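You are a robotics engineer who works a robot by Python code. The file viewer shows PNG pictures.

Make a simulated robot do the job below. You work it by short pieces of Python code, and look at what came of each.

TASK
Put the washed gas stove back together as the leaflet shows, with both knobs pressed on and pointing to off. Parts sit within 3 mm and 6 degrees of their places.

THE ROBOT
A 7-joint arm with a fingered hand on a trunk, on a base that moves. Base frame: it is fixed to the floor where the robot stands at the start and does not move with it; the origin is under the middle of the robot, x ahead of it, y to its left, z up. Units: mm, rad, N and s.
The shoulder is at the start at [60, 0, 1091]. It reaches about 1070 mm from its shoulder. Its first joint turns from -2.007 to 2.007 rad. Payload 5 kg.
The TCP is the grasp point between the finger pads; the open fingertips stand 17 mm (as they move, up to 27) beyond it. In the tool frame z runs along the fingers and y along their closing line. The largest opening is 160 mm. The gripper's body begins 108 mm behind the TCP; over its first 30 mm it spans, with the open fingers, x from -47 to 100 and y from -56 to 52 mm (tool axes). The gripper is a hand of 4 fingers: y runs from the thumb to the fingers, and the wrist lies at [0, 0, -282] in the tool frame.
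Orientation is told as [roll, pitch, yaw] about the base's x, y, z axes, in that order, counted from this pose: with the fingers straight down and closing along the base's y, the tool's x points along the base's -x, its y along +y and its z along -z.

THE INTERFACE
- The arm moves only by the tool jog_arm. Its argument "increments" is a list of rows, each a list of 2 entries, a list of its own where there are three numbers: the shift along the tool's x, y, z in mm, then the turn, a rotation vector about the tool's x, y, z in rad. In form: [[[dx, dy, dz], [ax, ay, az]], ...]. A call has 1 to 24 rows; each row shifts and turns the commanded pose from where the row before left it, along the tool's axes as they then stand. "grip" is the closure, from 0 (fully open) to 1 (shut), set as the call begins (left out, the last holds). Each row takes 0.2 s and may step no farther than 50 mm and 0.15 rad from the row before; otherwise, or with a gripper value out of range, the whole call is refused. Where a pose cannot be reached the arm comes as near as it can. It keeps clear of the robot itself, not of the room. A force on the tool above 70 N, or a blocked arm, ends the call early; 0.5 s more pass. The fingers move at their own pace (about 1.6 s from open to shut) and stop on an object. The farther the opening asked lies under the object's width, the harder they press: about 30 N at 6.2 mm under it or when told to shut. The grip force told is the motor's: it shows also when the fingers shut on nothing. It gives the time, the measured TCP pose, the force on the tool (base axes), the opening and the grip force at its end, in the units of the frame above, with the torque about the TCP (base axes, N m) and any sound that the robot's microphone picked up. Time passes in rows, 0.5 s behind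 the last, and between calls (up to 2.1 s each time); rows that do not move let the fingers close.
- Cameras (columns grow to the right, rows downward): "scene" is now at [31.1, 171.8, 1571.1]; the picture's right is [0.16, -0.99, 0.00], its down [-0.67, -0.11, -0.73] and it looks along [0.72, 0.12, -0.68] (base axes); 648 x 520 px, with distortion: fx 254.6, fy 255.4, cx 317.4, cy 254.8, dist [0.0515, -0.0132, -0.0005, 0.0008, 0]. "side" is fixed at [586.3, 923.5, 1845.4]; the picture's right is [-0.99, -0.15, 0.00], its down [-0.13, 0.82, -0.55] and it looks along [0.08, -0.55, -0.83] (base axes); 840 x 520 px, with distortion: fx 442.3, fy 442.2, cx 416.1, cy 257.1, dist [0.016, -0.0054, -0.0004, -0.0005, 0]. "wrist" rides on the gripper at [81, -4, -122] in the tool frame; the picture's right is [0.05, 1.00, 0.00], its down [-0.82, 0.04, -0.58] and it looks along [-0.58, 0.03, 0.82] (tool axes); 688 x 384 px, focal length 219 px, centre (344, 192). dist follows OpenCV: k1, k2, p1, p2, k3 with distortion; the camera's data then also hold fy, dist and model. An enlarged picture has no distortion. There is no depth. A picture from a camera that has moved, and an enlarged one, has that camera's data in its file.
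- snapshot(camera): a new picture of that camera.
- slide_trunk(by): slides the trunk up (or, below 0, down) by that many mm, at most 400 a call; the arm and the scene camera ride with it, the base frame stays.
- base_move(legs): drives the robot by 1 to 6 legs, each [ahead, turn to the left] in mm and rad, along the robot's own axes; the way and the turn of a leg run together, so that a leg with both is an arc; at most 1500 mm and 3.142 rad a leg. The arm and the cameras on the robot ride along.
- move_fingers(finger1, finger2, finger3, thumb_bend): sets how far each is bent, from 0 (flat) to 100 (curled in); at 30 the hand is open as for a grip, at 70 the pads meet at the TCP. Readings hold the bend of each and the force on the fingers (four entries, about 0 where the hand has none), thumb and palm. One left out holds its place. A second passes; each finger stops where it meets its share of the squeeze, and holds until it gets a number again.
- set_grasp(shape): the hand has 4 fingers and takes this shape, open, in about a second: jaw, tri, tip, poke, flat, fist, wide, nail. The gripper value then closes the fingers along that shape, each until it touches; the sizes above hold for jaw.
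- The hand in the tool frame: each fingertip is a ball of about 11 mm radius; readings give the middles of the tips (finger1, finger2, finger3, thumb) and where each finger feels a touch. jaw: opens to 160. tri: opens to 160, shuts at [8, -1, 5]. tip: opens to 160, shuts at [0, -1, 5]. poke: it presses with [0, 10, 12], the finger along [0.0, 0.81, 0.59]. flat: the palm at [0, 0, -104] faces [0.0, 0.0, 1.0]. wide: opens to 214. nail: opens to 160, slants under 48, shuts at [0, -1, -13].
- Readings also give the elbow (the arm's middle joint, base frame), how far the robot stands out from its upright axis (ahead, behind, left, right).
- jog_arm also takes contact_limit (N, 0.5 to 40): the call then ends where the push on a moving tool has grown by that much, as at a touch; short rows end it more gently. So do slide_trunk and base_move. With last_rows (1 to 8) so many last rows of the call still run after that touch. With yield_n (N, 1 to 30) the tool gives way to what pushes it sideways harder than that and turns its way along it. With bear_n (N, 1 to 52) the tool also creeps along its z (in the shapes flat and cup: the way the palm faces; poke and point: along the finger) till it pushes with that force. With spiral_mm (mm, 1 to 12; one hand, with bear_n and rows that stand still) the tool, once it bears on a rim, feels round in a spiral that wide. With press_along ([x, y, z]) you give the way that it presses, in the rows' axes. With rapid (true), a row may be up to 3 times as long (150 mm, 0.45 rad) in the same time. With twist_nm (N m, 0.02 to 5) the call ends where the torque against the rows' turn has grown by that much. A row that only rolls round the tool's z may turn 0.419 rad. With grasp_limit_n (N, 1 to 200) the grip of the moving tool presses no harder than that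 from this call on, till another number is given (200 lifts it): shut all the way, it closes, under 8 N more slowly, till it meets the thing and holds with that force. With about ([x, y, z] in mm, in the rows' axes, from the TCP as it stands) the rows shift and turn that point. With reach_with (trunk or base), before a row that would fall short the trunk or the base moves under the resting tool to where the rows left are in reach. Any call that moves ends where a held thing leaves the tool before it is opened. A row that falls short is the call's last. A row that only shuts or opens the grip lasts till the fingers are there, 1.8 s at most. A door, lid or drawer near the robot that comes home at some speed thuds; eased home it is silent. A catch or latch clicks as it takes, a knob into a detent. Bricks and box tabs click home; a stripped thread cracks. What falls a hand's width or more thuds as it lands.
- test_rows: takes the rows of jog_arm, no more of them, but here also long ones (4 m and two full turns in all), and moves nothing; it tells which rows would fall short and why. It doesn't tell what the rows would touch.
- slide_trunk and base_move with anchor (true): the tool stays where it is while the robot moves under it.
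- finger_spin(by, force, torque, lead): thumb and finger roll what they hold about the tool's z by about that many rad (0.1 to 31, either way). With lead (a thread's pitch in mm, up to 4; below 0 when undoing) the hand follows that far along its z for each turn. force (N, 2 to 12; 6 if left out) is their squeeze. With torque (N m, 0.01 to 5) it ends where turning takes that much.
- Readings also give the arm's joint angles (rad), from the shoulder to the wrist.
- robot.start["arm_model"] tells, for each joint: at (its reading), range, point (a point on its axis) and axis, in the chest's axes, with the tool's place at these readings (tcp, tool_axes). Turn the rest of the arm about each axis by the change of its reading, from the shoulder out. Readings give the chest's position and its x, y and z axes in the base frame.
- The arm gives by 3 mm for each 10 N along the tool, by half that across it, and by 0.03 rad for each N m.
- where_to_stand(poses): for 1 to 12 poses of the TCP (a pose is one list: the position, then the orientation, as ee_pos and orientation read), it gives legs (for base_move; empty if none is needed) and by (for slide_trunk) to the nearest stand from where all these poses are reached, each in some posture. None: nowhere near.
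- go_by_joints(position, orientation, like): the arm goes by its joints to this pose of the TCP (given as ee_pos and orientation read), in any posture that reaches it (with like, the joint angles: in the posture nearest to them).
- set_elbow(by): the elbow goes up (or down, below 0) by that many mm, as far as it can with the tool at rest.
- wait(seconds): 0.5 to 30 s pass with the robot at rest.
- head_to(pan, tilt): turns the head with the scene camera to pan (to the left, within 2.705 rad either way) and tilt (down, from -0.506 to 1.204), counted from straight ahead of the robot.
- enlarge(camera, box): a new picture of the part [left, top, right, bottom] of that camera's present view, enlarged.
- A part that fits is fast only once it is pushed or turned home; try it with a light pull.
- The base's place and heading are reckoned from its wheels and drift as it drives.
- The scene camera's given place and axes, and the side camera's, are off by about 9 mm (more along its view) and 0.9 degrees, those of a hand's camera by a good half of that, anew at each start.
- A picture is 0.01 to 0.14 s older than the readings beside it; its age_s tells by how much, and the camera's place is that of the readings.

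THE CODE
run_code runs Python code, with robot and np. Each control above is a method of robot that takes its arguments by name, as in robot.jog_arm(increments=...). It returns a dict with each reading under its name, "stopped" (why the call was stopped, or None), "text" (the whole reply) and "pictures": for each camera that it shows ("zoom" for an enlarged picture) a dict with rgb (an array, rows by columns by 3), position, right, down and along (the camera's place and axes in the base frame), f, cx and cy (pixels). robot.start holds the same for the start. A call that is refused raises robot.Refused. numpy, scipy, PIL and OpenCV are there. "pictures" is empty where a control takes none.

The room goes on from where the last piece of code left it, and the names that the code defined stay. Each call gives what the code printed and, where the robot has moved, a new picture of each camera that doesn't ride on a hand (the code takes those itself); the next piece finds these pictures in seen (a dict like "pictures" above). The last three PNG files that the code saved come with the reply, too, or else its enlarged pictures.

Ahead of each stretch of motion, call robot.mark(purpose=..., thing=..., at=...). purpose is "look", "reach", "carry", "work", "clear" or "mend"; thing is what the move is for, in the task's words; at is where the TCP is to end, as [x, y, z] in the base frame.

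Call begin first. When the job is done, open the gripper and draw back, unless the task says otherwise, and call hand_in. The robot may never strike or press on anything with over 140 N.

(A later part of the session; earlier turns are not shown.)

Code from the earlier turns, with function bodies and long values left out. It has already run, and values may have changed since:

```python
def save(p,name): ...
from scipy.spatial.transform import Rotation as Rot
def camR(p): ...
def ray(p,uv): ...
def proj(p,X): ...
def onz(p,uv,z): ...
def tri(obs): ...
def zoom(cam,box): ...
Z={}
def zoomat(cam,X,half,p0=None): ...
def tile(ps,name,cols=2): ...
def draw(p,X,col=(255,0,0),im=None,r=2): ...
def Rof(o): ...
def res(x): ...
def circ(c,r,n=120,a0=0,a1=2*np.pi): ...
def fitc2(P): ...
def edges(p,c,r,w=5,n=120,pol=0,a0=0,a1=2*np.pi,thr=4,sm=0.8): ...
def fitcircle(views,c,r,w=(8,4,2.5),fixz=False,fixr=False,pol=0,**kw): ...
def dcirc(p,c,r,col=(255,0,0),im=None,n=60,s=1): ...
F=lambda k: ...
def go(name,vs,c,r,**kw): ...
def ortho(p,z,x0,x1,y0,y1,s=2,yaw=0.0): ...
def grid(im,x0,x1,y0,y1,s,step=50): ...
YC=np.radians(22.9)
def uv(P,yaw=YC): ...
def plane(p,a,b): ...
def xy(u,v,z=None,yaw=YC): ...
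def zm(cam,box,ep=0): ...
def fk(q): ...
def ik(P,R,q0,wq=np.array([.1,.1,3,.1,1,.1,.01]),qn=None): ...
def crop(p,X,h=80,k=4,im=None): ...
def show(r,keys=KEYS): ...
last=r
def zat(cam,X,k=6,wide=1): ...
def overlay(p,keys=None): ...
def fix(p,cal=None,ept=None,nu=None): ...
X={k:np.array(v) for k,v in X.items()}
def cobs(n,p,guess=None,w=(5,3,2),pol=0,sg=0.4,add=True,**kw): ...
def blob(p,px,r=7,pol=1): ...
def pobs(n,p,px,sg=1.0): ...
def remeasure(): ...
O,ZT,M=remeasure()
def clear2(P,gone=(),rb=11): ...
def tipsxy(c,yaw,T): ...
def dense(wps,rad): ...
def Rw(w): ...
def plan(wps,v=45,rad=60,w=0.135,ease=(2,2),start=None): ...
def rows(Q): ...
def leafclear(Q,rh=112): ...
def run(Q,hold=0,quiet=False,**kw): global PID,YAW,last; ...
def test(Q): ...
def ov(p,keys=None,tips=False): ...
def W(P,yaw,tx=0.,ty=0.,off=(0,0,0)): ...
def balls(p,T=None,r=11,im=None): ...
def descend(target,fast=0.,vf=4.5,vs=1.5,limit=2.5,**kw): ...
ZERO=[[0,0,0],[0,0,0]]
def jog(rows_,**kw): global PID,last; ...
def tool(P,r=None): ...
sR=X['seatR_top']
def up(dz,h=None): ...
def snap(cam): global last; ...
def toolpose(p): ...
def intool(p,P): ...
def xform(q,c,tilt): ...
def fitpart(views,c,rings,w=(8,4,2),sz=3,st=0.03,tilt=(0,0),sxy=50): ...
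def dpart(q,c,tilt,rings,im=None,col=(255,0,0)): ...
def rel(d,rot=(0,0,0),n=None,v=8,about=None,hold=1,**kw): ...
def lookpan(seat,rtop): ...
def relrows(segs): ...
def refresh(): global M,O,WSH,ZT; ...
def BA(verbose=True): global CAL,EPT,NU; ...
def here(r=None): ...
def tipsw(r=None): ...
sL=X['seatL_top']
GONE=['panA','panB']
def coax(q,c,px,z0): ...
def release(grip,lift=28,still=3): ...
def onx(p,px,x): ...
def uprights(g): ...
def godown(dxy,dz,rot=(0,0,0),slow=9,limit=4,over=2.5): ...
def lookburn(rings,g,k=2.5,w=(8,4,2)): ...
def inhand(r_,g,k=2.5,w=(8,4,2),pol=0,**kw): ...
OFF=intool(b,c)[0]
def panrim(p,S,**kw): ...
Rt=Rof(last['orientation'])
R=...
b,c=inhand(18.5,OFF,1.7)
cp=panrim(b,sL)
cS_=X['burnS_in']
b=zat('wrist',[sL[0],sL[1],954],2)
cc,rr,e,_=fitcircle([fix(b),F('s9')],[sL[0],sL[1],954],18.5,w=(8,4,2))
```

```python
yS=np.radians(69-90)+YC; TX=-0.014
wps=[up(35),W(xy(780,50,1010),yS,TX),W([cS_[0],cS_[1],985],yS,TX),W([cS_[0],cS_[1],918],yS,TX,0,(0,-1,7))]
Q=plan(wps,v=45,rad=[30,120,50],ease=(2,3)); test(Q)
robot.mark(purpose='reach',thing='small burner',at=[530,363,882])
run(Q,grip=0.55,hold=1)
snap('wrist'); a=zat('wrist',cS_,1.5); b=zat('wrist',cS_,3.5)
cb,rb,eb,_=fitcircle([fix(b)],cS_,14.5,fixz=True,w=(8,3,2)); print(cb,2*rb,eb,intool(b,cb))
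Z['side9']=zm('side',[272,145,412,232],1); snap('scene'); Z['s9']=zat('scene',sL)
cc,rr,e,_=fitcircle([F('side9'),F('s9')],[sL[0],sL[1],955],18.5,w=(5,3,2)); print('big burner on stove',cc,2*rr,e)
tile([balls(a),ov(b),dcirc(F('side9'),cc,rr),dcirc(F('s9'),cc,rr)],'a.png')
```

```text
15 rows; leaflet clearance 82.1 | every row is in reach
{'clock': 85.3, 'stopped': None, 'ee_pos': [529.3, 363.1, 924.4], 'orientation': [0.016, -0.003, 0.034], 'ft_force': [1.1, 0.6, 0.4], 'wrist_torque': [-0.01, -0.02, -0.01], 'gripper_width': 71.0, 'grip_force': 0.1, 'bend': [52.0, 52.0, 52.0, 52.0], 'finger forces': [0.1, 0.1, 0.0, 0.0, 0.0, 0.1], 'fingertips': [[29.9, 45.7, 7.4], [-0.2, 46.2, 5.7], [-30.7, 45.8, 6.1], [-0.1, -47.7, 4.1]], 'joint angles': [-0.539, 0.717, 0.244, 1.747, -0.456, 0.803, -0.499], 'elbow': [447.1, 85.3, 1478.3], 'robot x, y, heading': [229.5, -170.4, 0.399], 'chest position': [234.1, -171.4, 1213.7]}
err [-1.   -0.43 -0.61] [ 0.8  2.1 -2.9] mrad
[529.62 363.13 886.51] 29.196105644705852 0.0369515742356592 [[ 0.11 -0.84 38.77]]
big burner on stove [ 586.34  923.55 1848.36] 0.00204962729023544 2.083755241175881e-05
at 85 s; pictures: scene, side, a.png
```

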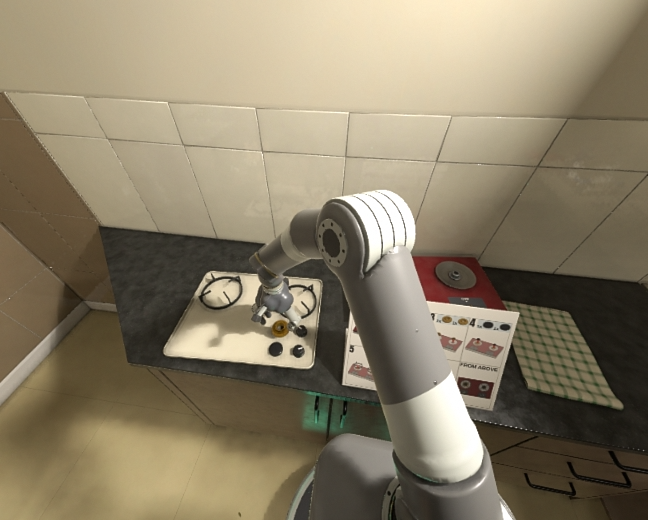

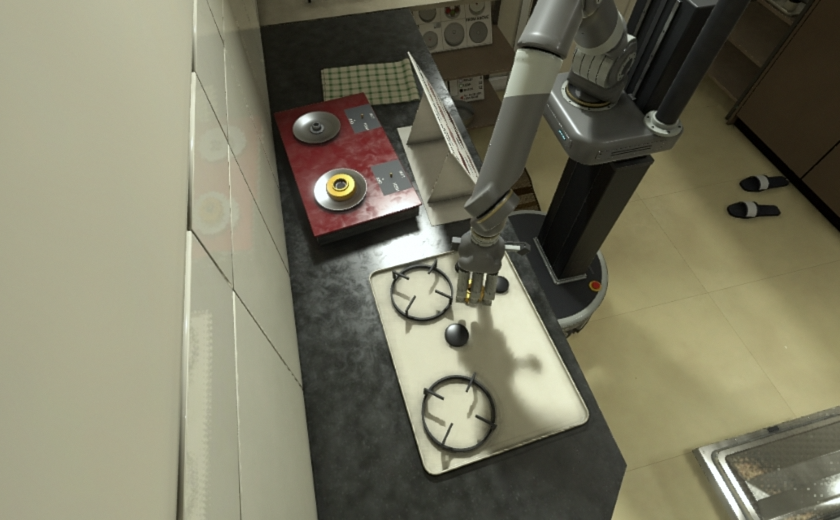

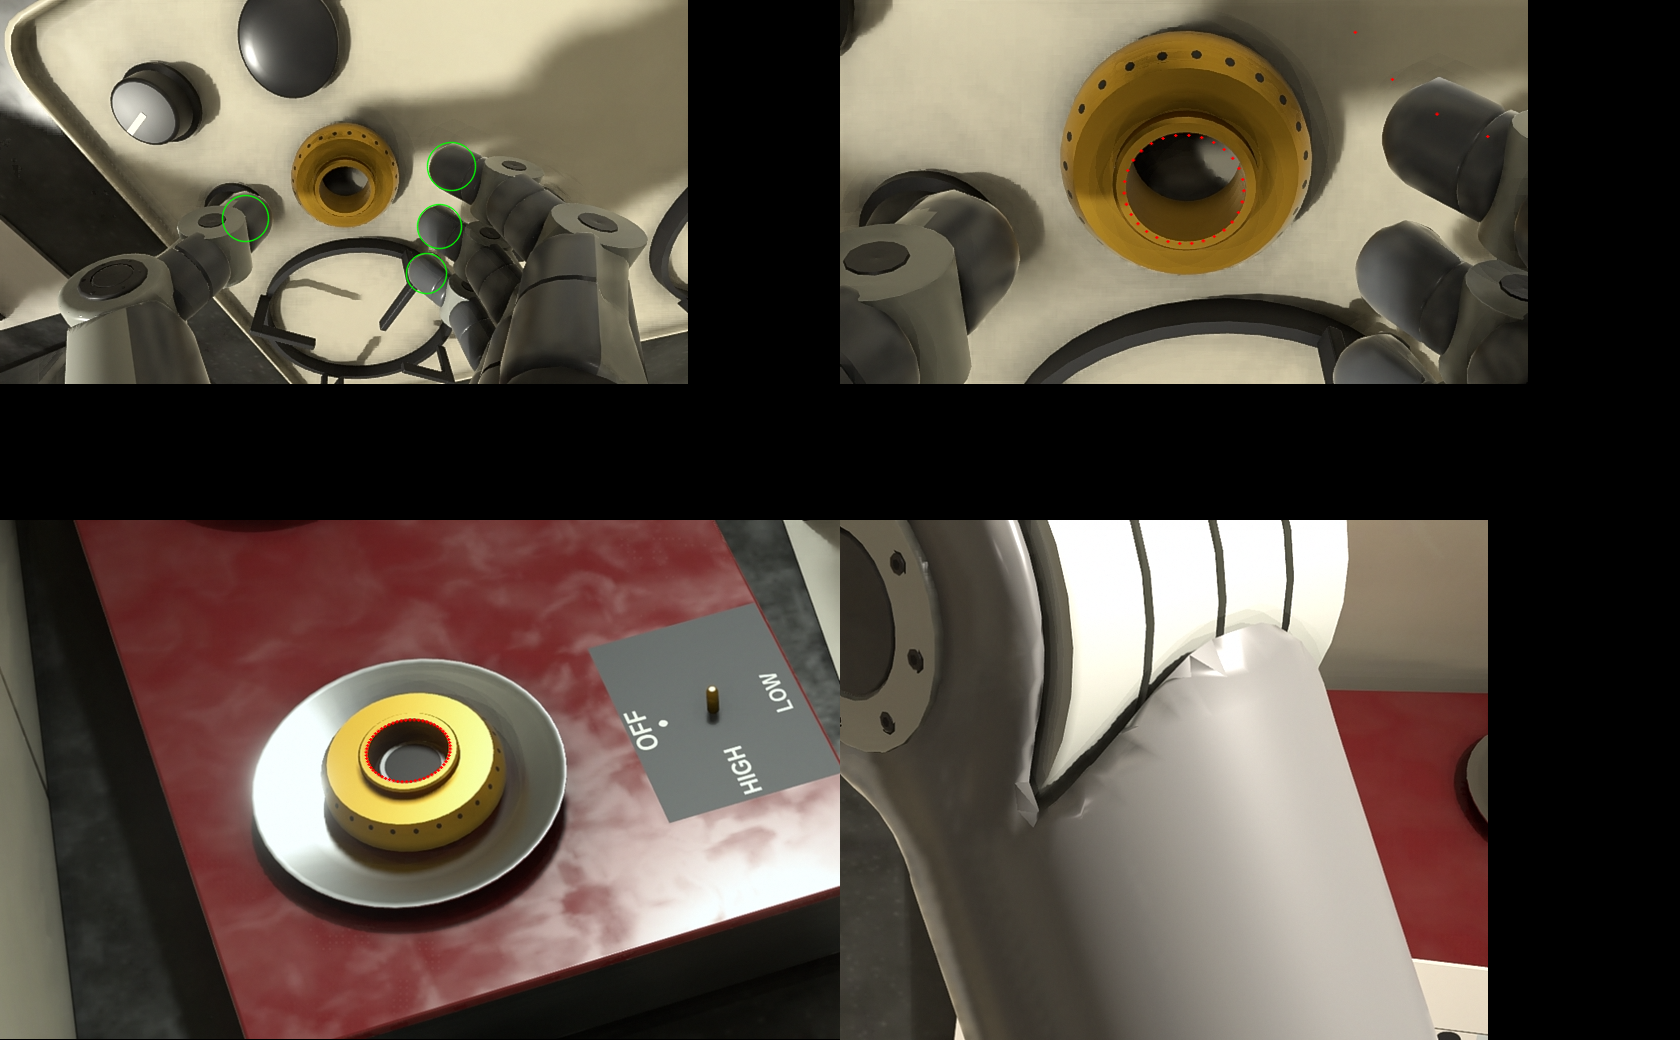

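```python
q=F('side9')
cP,tP,eP=fitpart([q],[sL[0],sL[1],929],[(71.7,10.4,0)],w=(14,8,4,2),st=0.3,sz=5); print('pan',cP,np.degrees(tP),eP,cP-sL)
cU,tU,eU=fitpart([q],[sL[0],sL[1],956],[(18.55,0,0),(37.4,-4.5,0)],w=(6,4,2),st=0.3,sz=5); print('burner',cU,np.degrees(tU),eU,cU-sL)
Z['side10']=zm('side',[270,88,410,175],1)
cP2,tP2,eP2=fitpart([F('side10')],[sR[0],sR[1],928],[(71.7,10.4,0)],w=(8,4,2),st=0.3,sz=5); print('right pan',cP2,np.degrees(tP2),eP2)
im=dpart(q,cP,tP,[(71.7,10.4)]); im=dpart(q,cU,tU,[(18.55,0),(37.4,-4.5)],im); im=dcirc(q,[sL[0],sL[1],938],71.7,(0,255,0),im); im=dcirc(q,sL,12.9,(0,255,0),im,n=20)
tile([crop(dict(q,rgb=im),sL,200,3),crop(q,sL,200,3)],'a.png')
```

```text
pan [917.17 142.49 934.94] [-4.04  0.83] 0.04 [ -0.55   7.18 -11.53]
burner [913.54 147.36 969.15] [-3.96  0.74] 0.08 [-4.18 12.06 22.68]
right pan [1055.18 -100.26  924.78] [-0.22  0.65] 0.16
at 85 s; pictures: none, as the robot has not moved
```

View /workdir/runs/start0/a.png

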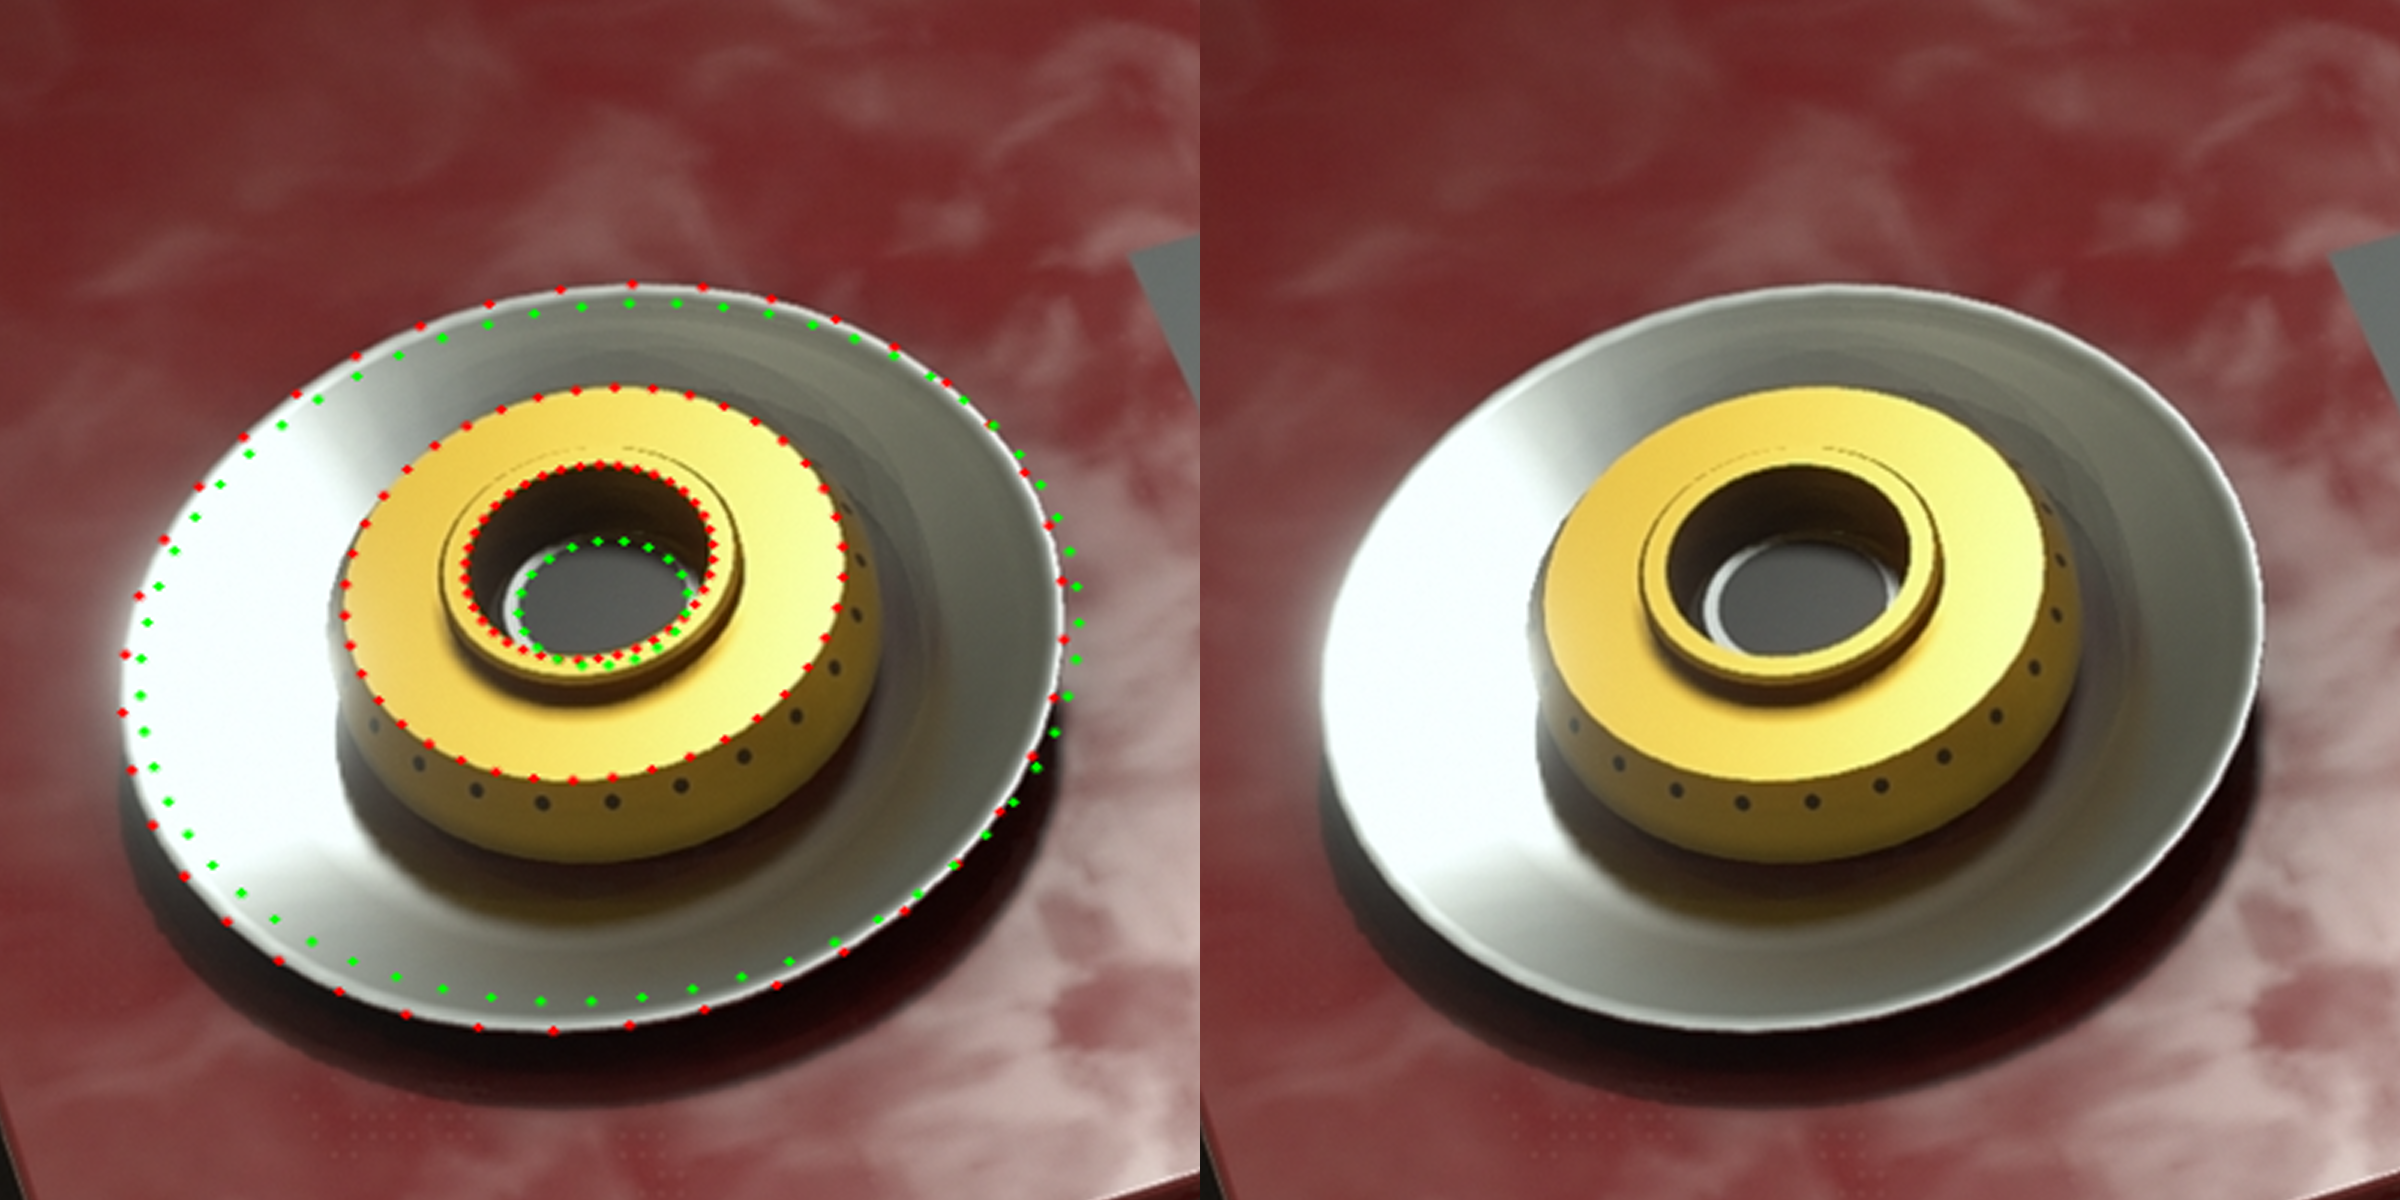

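```python
yM=np.radians(78-90)
robot.mark(purpose='mend',thing='drip pan',at=[917,128,946])
cP0=np.array([sL[0]+0.8,sL[1]+4,0])
wps=[up(70),W(xy(790,50,1020),yM),W([cP0[0],cP0[1],1015],yM,0.003,0,(0,3,0)),W([cP0[0],cP0[1],968],yM,0.003,0,(0,3,0))]
Q=plan(wps,v=45,rad=[50,120,40],ease=(2,3)); test(Q)
run(Q,grip=0.0,hold=1)
snap('wrist'); a=zat('wrist',[sL[0],sL[1],940],1.6); Z['side9']=zm('side',[272,145,412,232],1)
cP,tP,eP=fitpart([fix(a),F('side9')],[sL[0],sL[1]+3,931],[(71.2,10.4,0,0,2*np.pi,[0]),(71.7,10.4,0,0,2*np.pi,[1])],w=(10,6,3,2),st=0.3,sz=5,tilt=(-0.07,0.014)); print('pan',cP,np.degrees(tP),eP,cP-sL)
b=zat('wrist',[sL[0],sL[1],950],3.5)
cs,rs,es,_=fitcircle([fix(b)],sL,12.9,fixz=True,w=(6,3,2),pol=1); print('seat in wrist',cs,2*rs,es)
print('rim centre in tool',intool(a,cP+Rot.from_rotvec([*tP,0]).apply([0,0,10.4])),here())
tile([balls(a,im=dpart(fix(a),cP,tP,[(71.2,10.4)])),dcirc(fix(b),cs,rs),dpart(F('side9'),cP,tP,[(71.7,10.4)])],'a.png')
```

```text
15 rows; leaflet clearance 89.3 | every row is in reach
{'clock': 88.7, 'stopped': None, 'ee_pos': [918.4, 135.4, 966.3], 'orientation': [-0.001, 0.001, -0.207], 'ft_force': [-0.5, -0.8, 0.5], 'wrist_torque': [0.04, 0.01, 0.01], 'gripper_width': 159.3, 'grip_force': 0.1, 'bend': [30.0, 30.0, 30.0, 30.0], 'finger forces': [0.0, 0.0, 0.0, 0.0, 0.0, 0.0], 'fingertips': [[29.6, 91.6, 7.0], [0.0, 89.4, 5.8], [-29.1, 91.1, 5.4], [0.5, -92.1, 4.1]], 'joint angles': [0.056, 0.934, 0.145, 1.176, -0.473, 1.223, -1.203], 'elbow': [600.5, -35.1, 1413.7], 'robot x, y, heading': [229.5, -170.4, 0.399], 'chest position': [234.1, -171.5, 1213.7]}
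err [ 0.51 -0.97 -1.71] [2.4 2.2 0.6] mrad
pan [917.65 141.07 933.15] [-4.12  1.02] 0.08 [ -0.07   5.77 -13.32]
seat in wrist [917.69 136.33 946.47] 25.79062981663664 0.018278558286228375
rim centre in tool [[ 2.25  4.47 22.74]] [919.16 137.01 966.27  -0.2   -0.     0.  ]
at 89 s; pictures: scene, side, a.png
```

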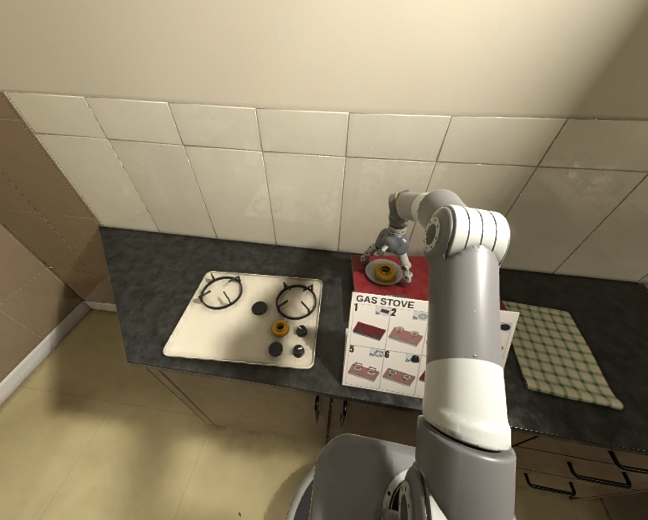

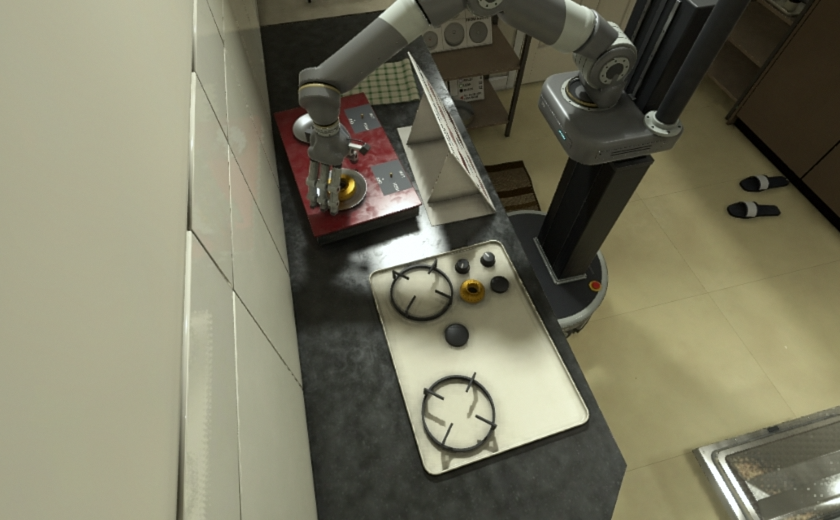

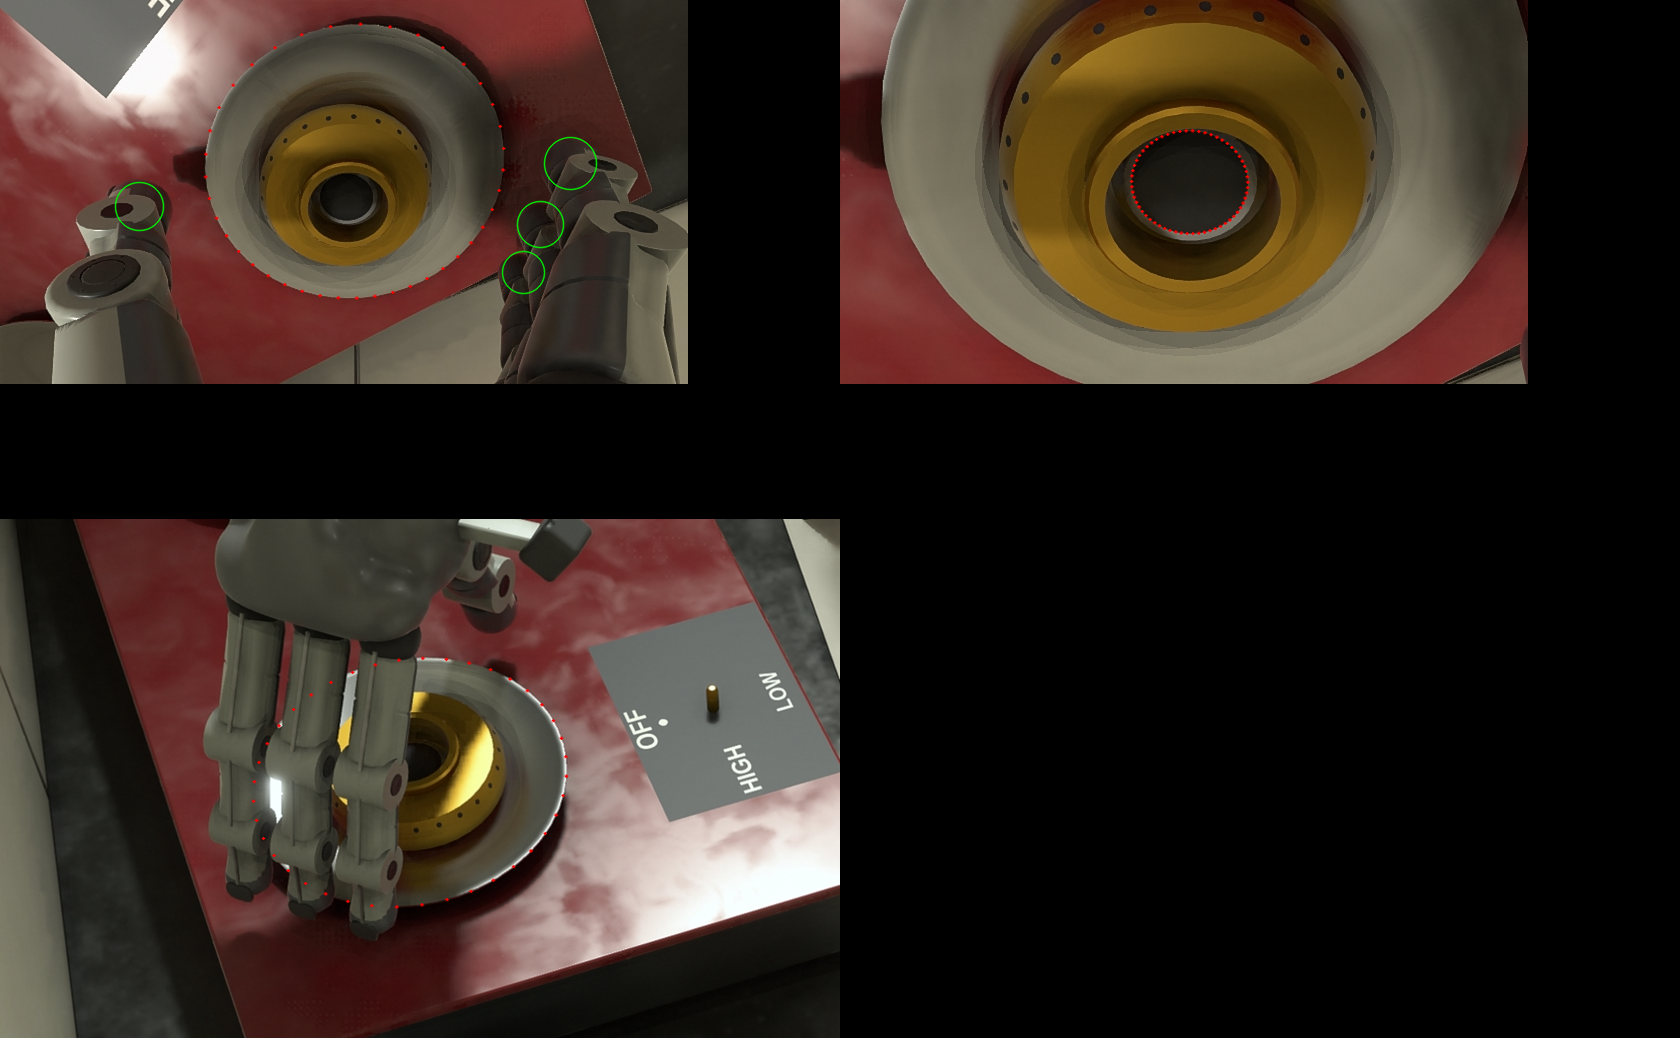

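```python
jog([[[1.0,0,4.5],[0.002,0,0]]]+[[[0,0,4.5],[0,0,0]]]*3+[[[0,0,2.3],[0,0,0]]]+[[[0,-2,0],[0,0,0]]]*2+[[[0,-1.1,0],[0,0,0]]]*6,contact_limit=5)
def checkL():
    snap('wrist'); a=zat('wrist',[sL[0],sL[1],940],1.6); b=zat('wrist',[sL[0],sL[1],950],3.5); Z['side9']=zm('side',[272,145,412,232],1)
    cP,tP,eP=fitpart([fix(a),F('side9')],[sL[0],sL[1]+1,929],[(71.3,10.4,0,0,2*np.pi,[0]),(71.7,10.4,0,0,2*np.pi,[1])],w=(12,6,3,2),st=0.3,sz=3,tilt=(-0.03,0.0)); print('pan',cP,np.degrees(tP),eP,cP-sL)
    tile([balls(a,im=dpart(fix(a),cP,tP,[(71.2,10.4)])),b,dpart(F('side9'),cP,tP,[(71.7,10.4)])],'a.png')
checkL()
```

```text
{'clock': 91.7, 'stopped': None, 'ee_pos': [914.4, 125.8, 945.3], 'orientation': [0.0, 0.001, -0.207], 'ft_force': [0.3, 0.4, 0.2], 'wrist_torque': [0.0, 0.0, -0.01], 'gripper_width': 159.7, 'grip_force': 0.2, 'bend': [30.0, 30.0, 30.0, 30.0], 'finger forces': [0.0, 0.8, 0.1, 0.1, 0.0, 0.0], 'fingertips': [[29.6, 91.6, 7.0], [-0.1, 91.5, 5.8], [-29.1, 91.1, 5.4], [0.5, -92.1, 4.1]], 'touch': [None, [0.7, 81.2, 7.4], None, None]}
pan [917.11 137.8  932.18] [-3.61  0.09] 0.07 [ -0.61   2.5  -14.29]
at 92 s; pictures: scene, side, a.png
```

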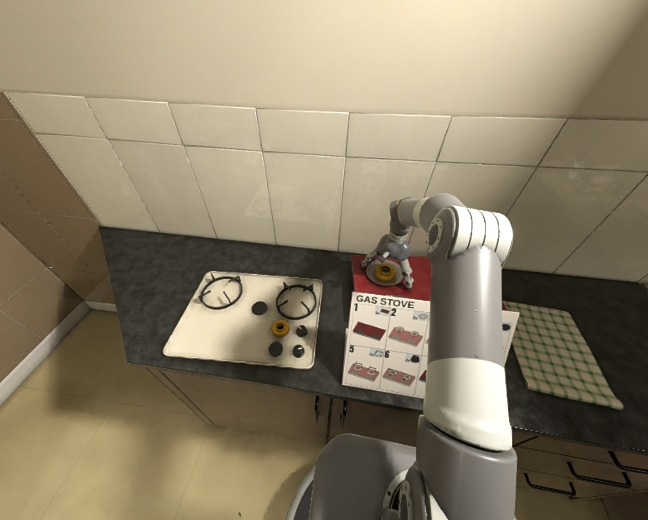

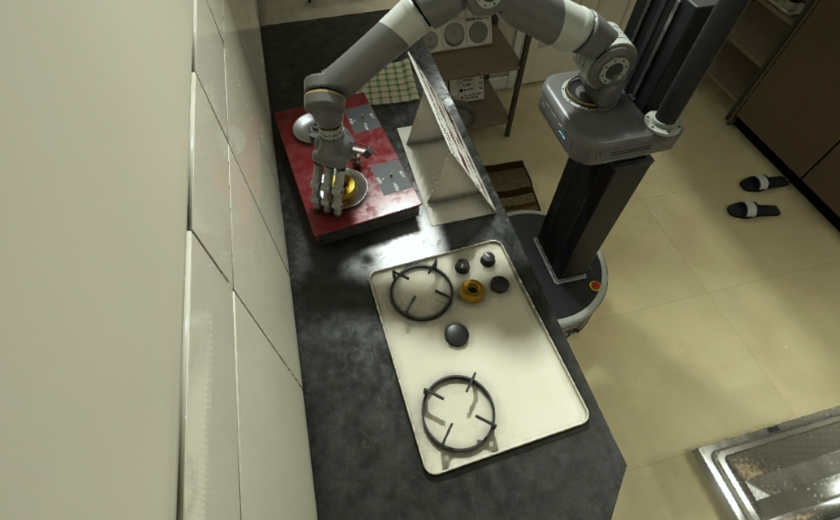

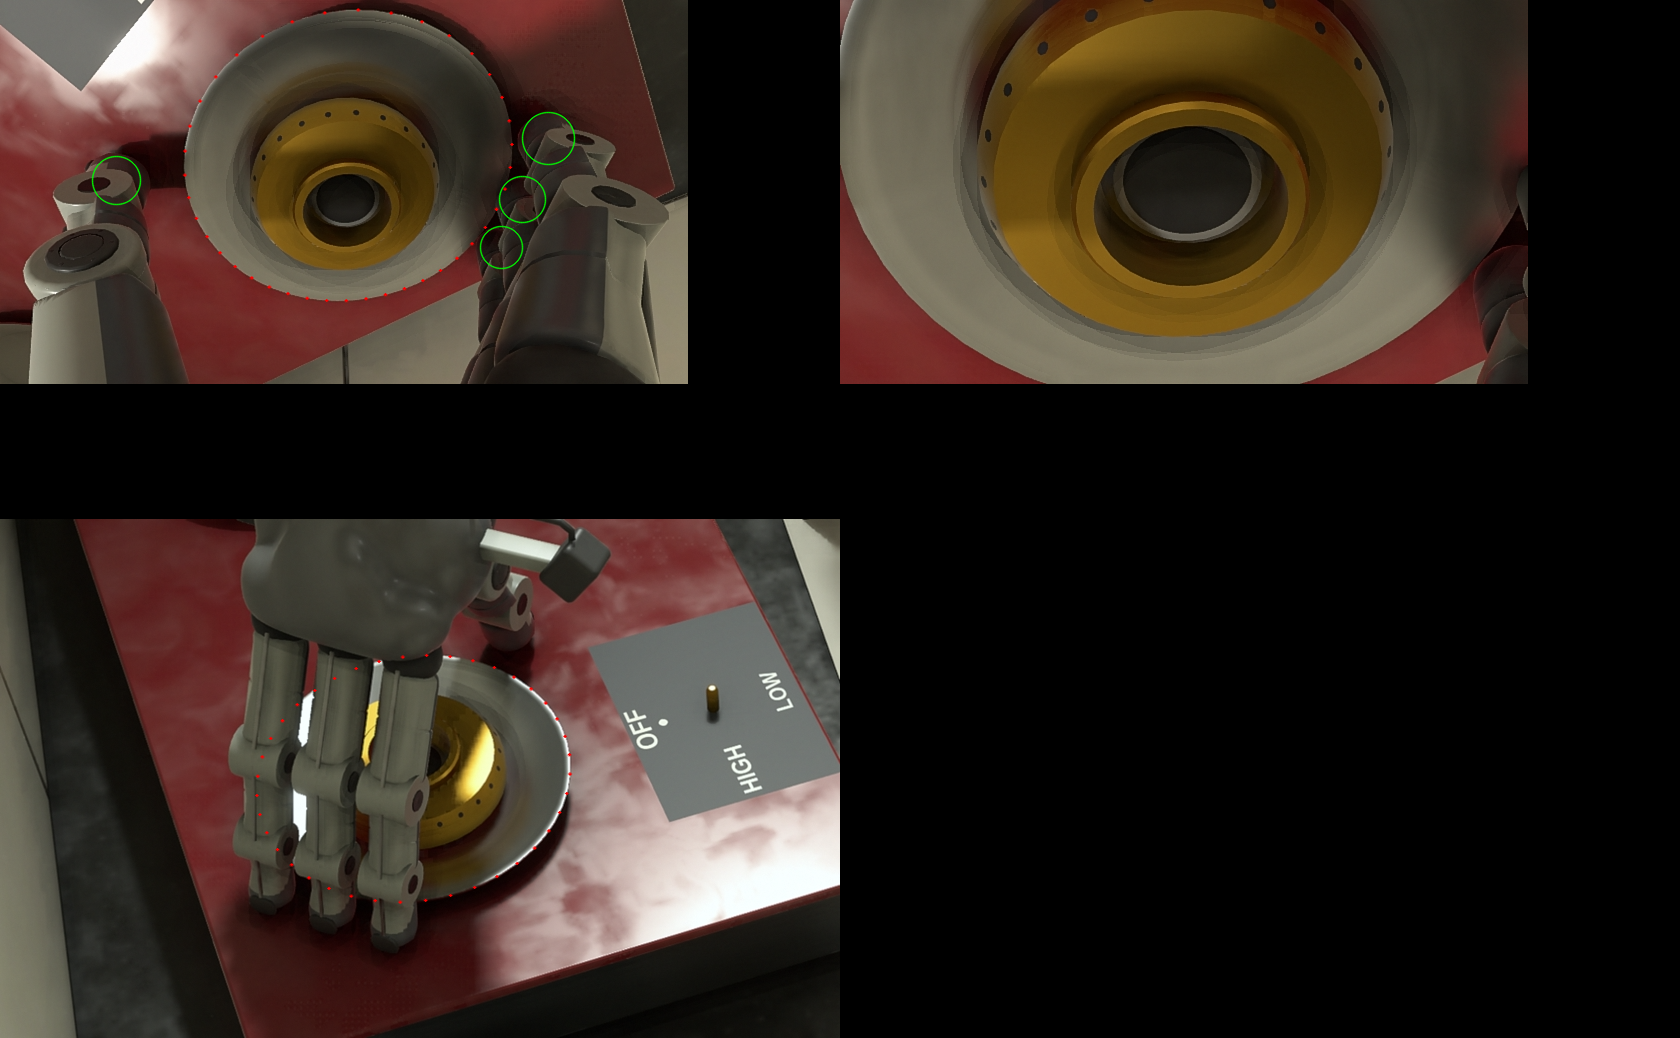

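```python
jog(relrows([([0.1,-3.0,0],4)])+[ZERO],contact_limit=4)
checkL()
```

```text
{'clock': 93.1, 'stopped': None, 'ee_pos': [915.2, 121.5, 945.1], 'orientation': [0.0, 0.001, -0.207], 'ft_force': [0.0, 0.6, -0.2], 'wrist_torque': [0.01, 0.01, -0.02], 'gripper_width': 159.7, 'grip_force': 0.0, 'bend': [30.0, 29.0, 30.0, 30.0], 'finger forces': [0.0, 0.3, 0.0, 0.0, 0.1, 0.0], 'fingertips': [[29.6, 91.6, 7.0], [-0.1, 91.5, 5.8], [-29.1, 91.1, 5.4], [0.5, -92.1, 4.1]], 'touch': [None, [0.5, 81.0, 7.1], None, None]}
pan [917.96 133.48 927.35] [-0.32 -0.62] 0.18 [  0.24  -1.82 -19.12]
at 93 s; pictures: scene, side, a.png
```

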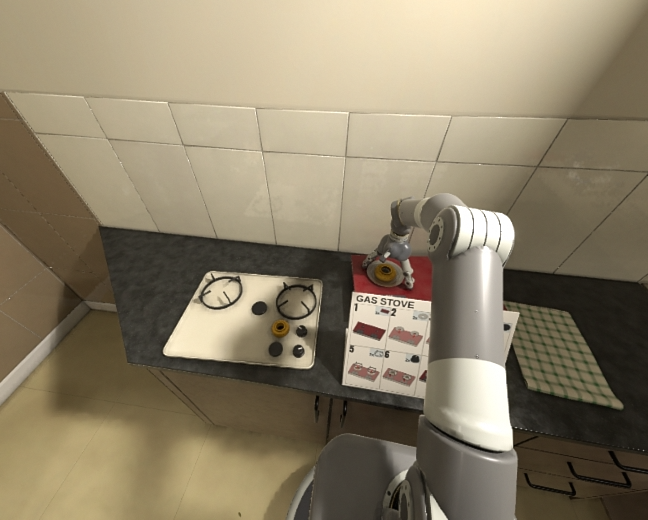

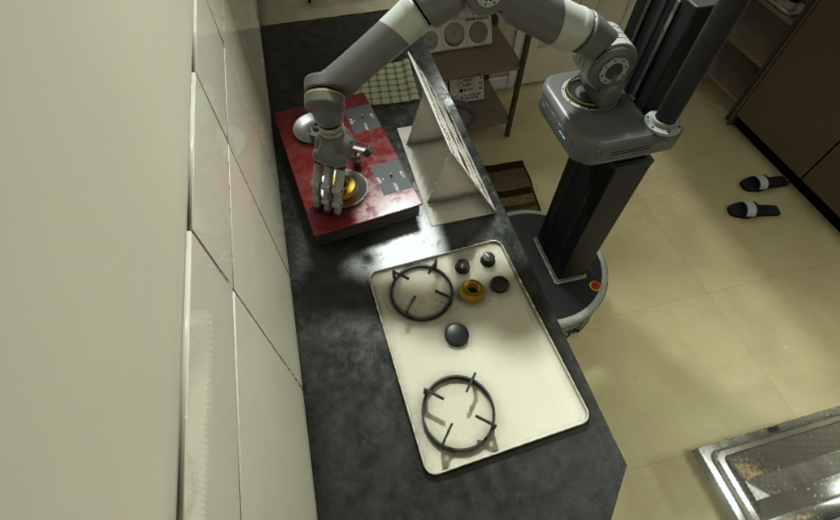

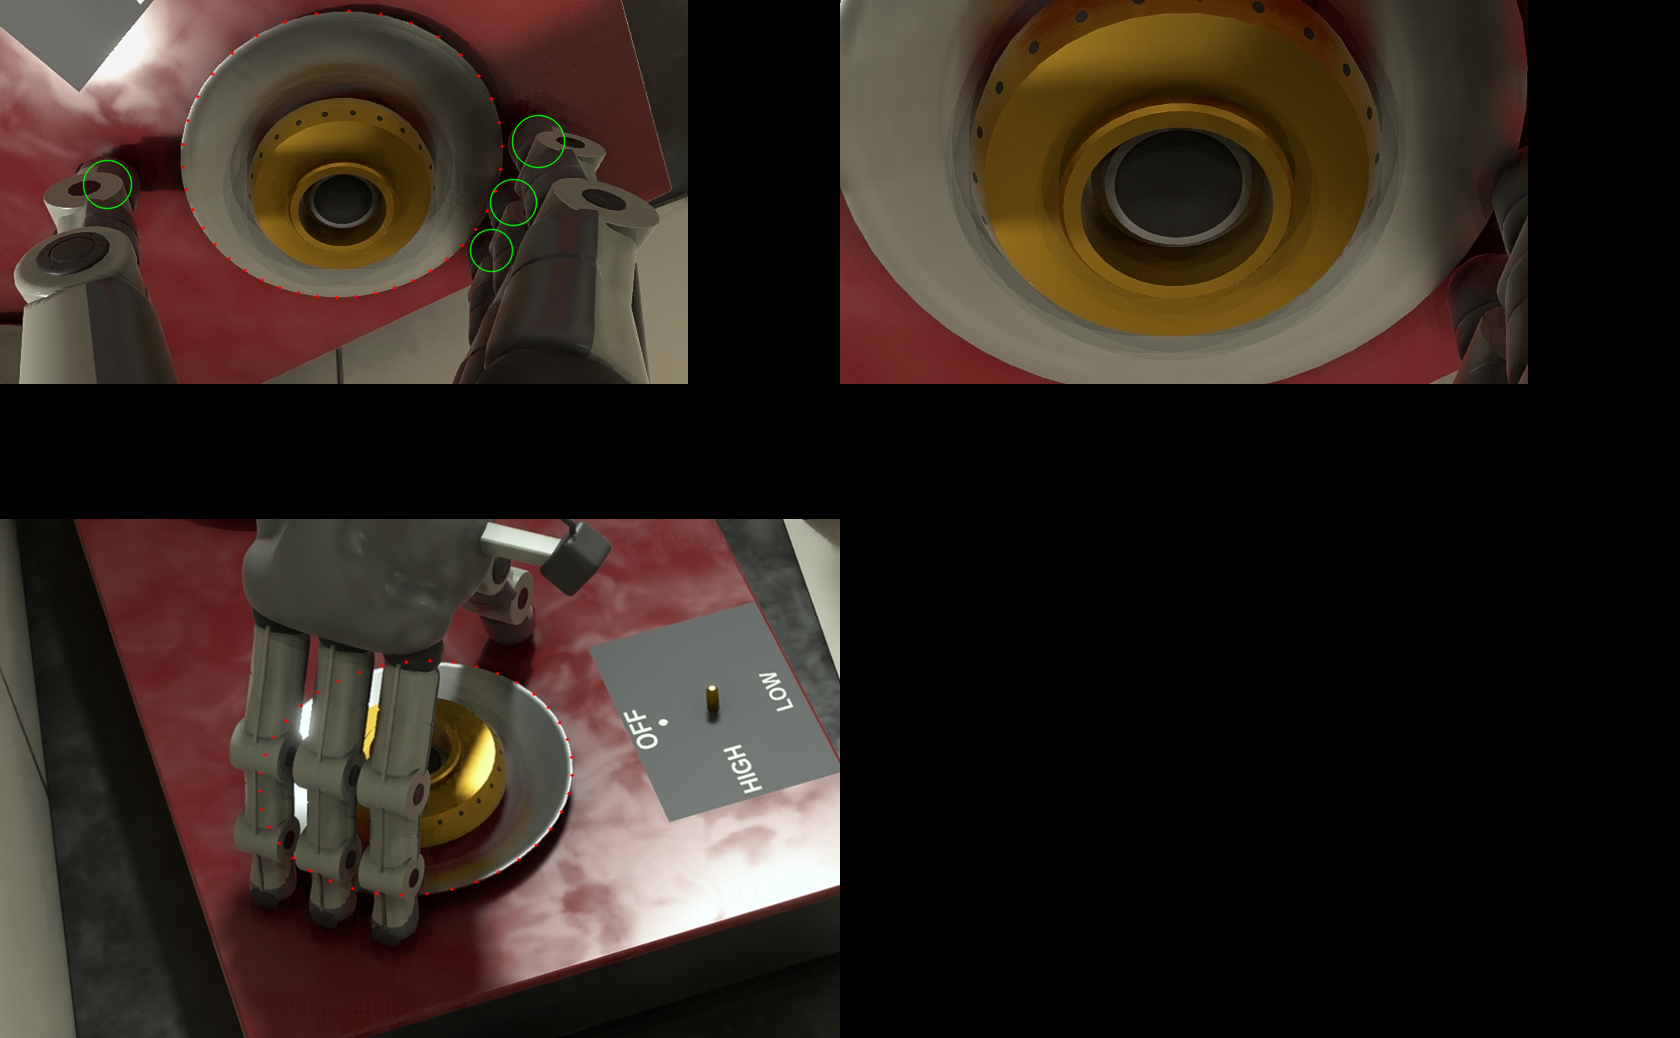

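```python
robot.mark(purpose='clear',thing='drip pan',at=up(42)[:3].round().tolist())
jog(relrows([([0.8,4,2],1),([0.4,2,12],1),([0,0,28],1)]))
TX=-0.014
wps=[up(30),W(xy(780,50,1010),yS,TX),W([cS_[0],cS_[1],985],yS,TX),W([529.8,363,912],yS,TX,0,(0,-1,7))]
Q=plan(wps,v=45,rad=[25,120,50],ease=(1,3)); test(Q)
robot.mark(purpose='reach',thing='small burner',at=[530,363,882])
run(Q,grip=0.55,hold=1)
snap('wrist'); a=zat('wrist',cS_,1.5); b=zat('wrist',cS_,3.5)
cb,rb,eb,_=fitcircle([fix(b)],cS_,14.5,fixz=True,w=(8,3,2)); print(cb,2*rb,eb,intool(b,cb))
Z['side9']=zm('side',[272,145,412,232],1); q=F('side9')
cP,tP,eP=fitpart([q],[sL[0],sL[1],927.5],[(71.7,10.4,0)],w=(6,4,2),st=0.3,sz=0.05); print('pan',cP,np.degrees(tP),eP,cP-sL)
cU,tU,eU=fitpart([q],[sL[0],sL[1],954],[(18.5,0,0),(37.3,-4.5,0)],w=(6,4,2),st=0.3,sz=50,sxy=0.05); print('burner',cU,np.degrees(tU),eU,cU-sL)
im=dpart(q,cP,tP,[(71.7,10.4)]); im=dpart(q,cU,tU,[(18.55,0),(37.4,-4.5)],im)
tile([balls(a),ov(b),im],'a.png')
```

```text
{'clock': 94.2, 'stopped': None, 'ee_pos': [917.5, 128.6, 988.0], 'orientation': [0.0, -0.001, -0.207], 'ft_force': [-0.3, 0.1, 0.4], 'wrist_torque': [0.03, -0.01, 0.01], 'gripper_width': 159.6, 'grip_force': 0.0, 'bend': [30.0, 30.0, 30.0, 30.0], 'finger forces': [0.0, 0.0, 0.0, 0.1, 0.0, 0.1], 'fingertips': [[29.6, 91.6, 7.0], [-0.1, 91.5, 5.8], [-29.1, 91.1, 5.4], [0.5, -92.1, 4.1]]}
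15 rows; leaflet clearance 80.7 | every row is in reach
{'clock': 97.6, 'stopped': None, 'ee_pos': [528.2, 363.1, 917.3], 'orientation': [0.01, 0.002, 0.028], 'ft_force': [0.0, 0.1, 0.7], 'wrist_torque': [-0.01, 0.01, -0.02], 'gripper_width': 71.7, 'grip_force': 0.1, 'bend': [52.0, 52.0, 52.0, 52.0], 'finger forces': [0.0, 0.0, 0.0, 0.1, 0.1, 0.1], 'fingertips': [[29.9, 46.5, 7.1], [0.2, 46.0, 6.3], [-29.9, 46.2, 6.9], [0.4, -49.3, 4.4]], 'joint angles': [-0.543, 0.733, 0.243, 1.738, -0.456, 0.803, -0.494], 'elbow': [449.4, 88.8, 1478.3], 'robot x, y, heading': [229.5, -170.4, 0.399], 'chest position': [234.1, -171.4, 1213.7]}
err [-1.57 -0.8  -1.71] [-5.2 -4.1  1.8] mrad
[530.19 361.7  886.51] 29.051291951680206 0.03691885024986519 [[-0.82 -1.79 31.37]]
pan [917.8  134.25 927.5 ] [-0.31 -0.08] 0.14 [  0.08  -1.05 -18.97]
burner [917.71 135.3  955.89] [-1.09  0.05] 0.21 [-0.01 -0.    9.42]
at 98 s; pictures: scene, side, a.png
```

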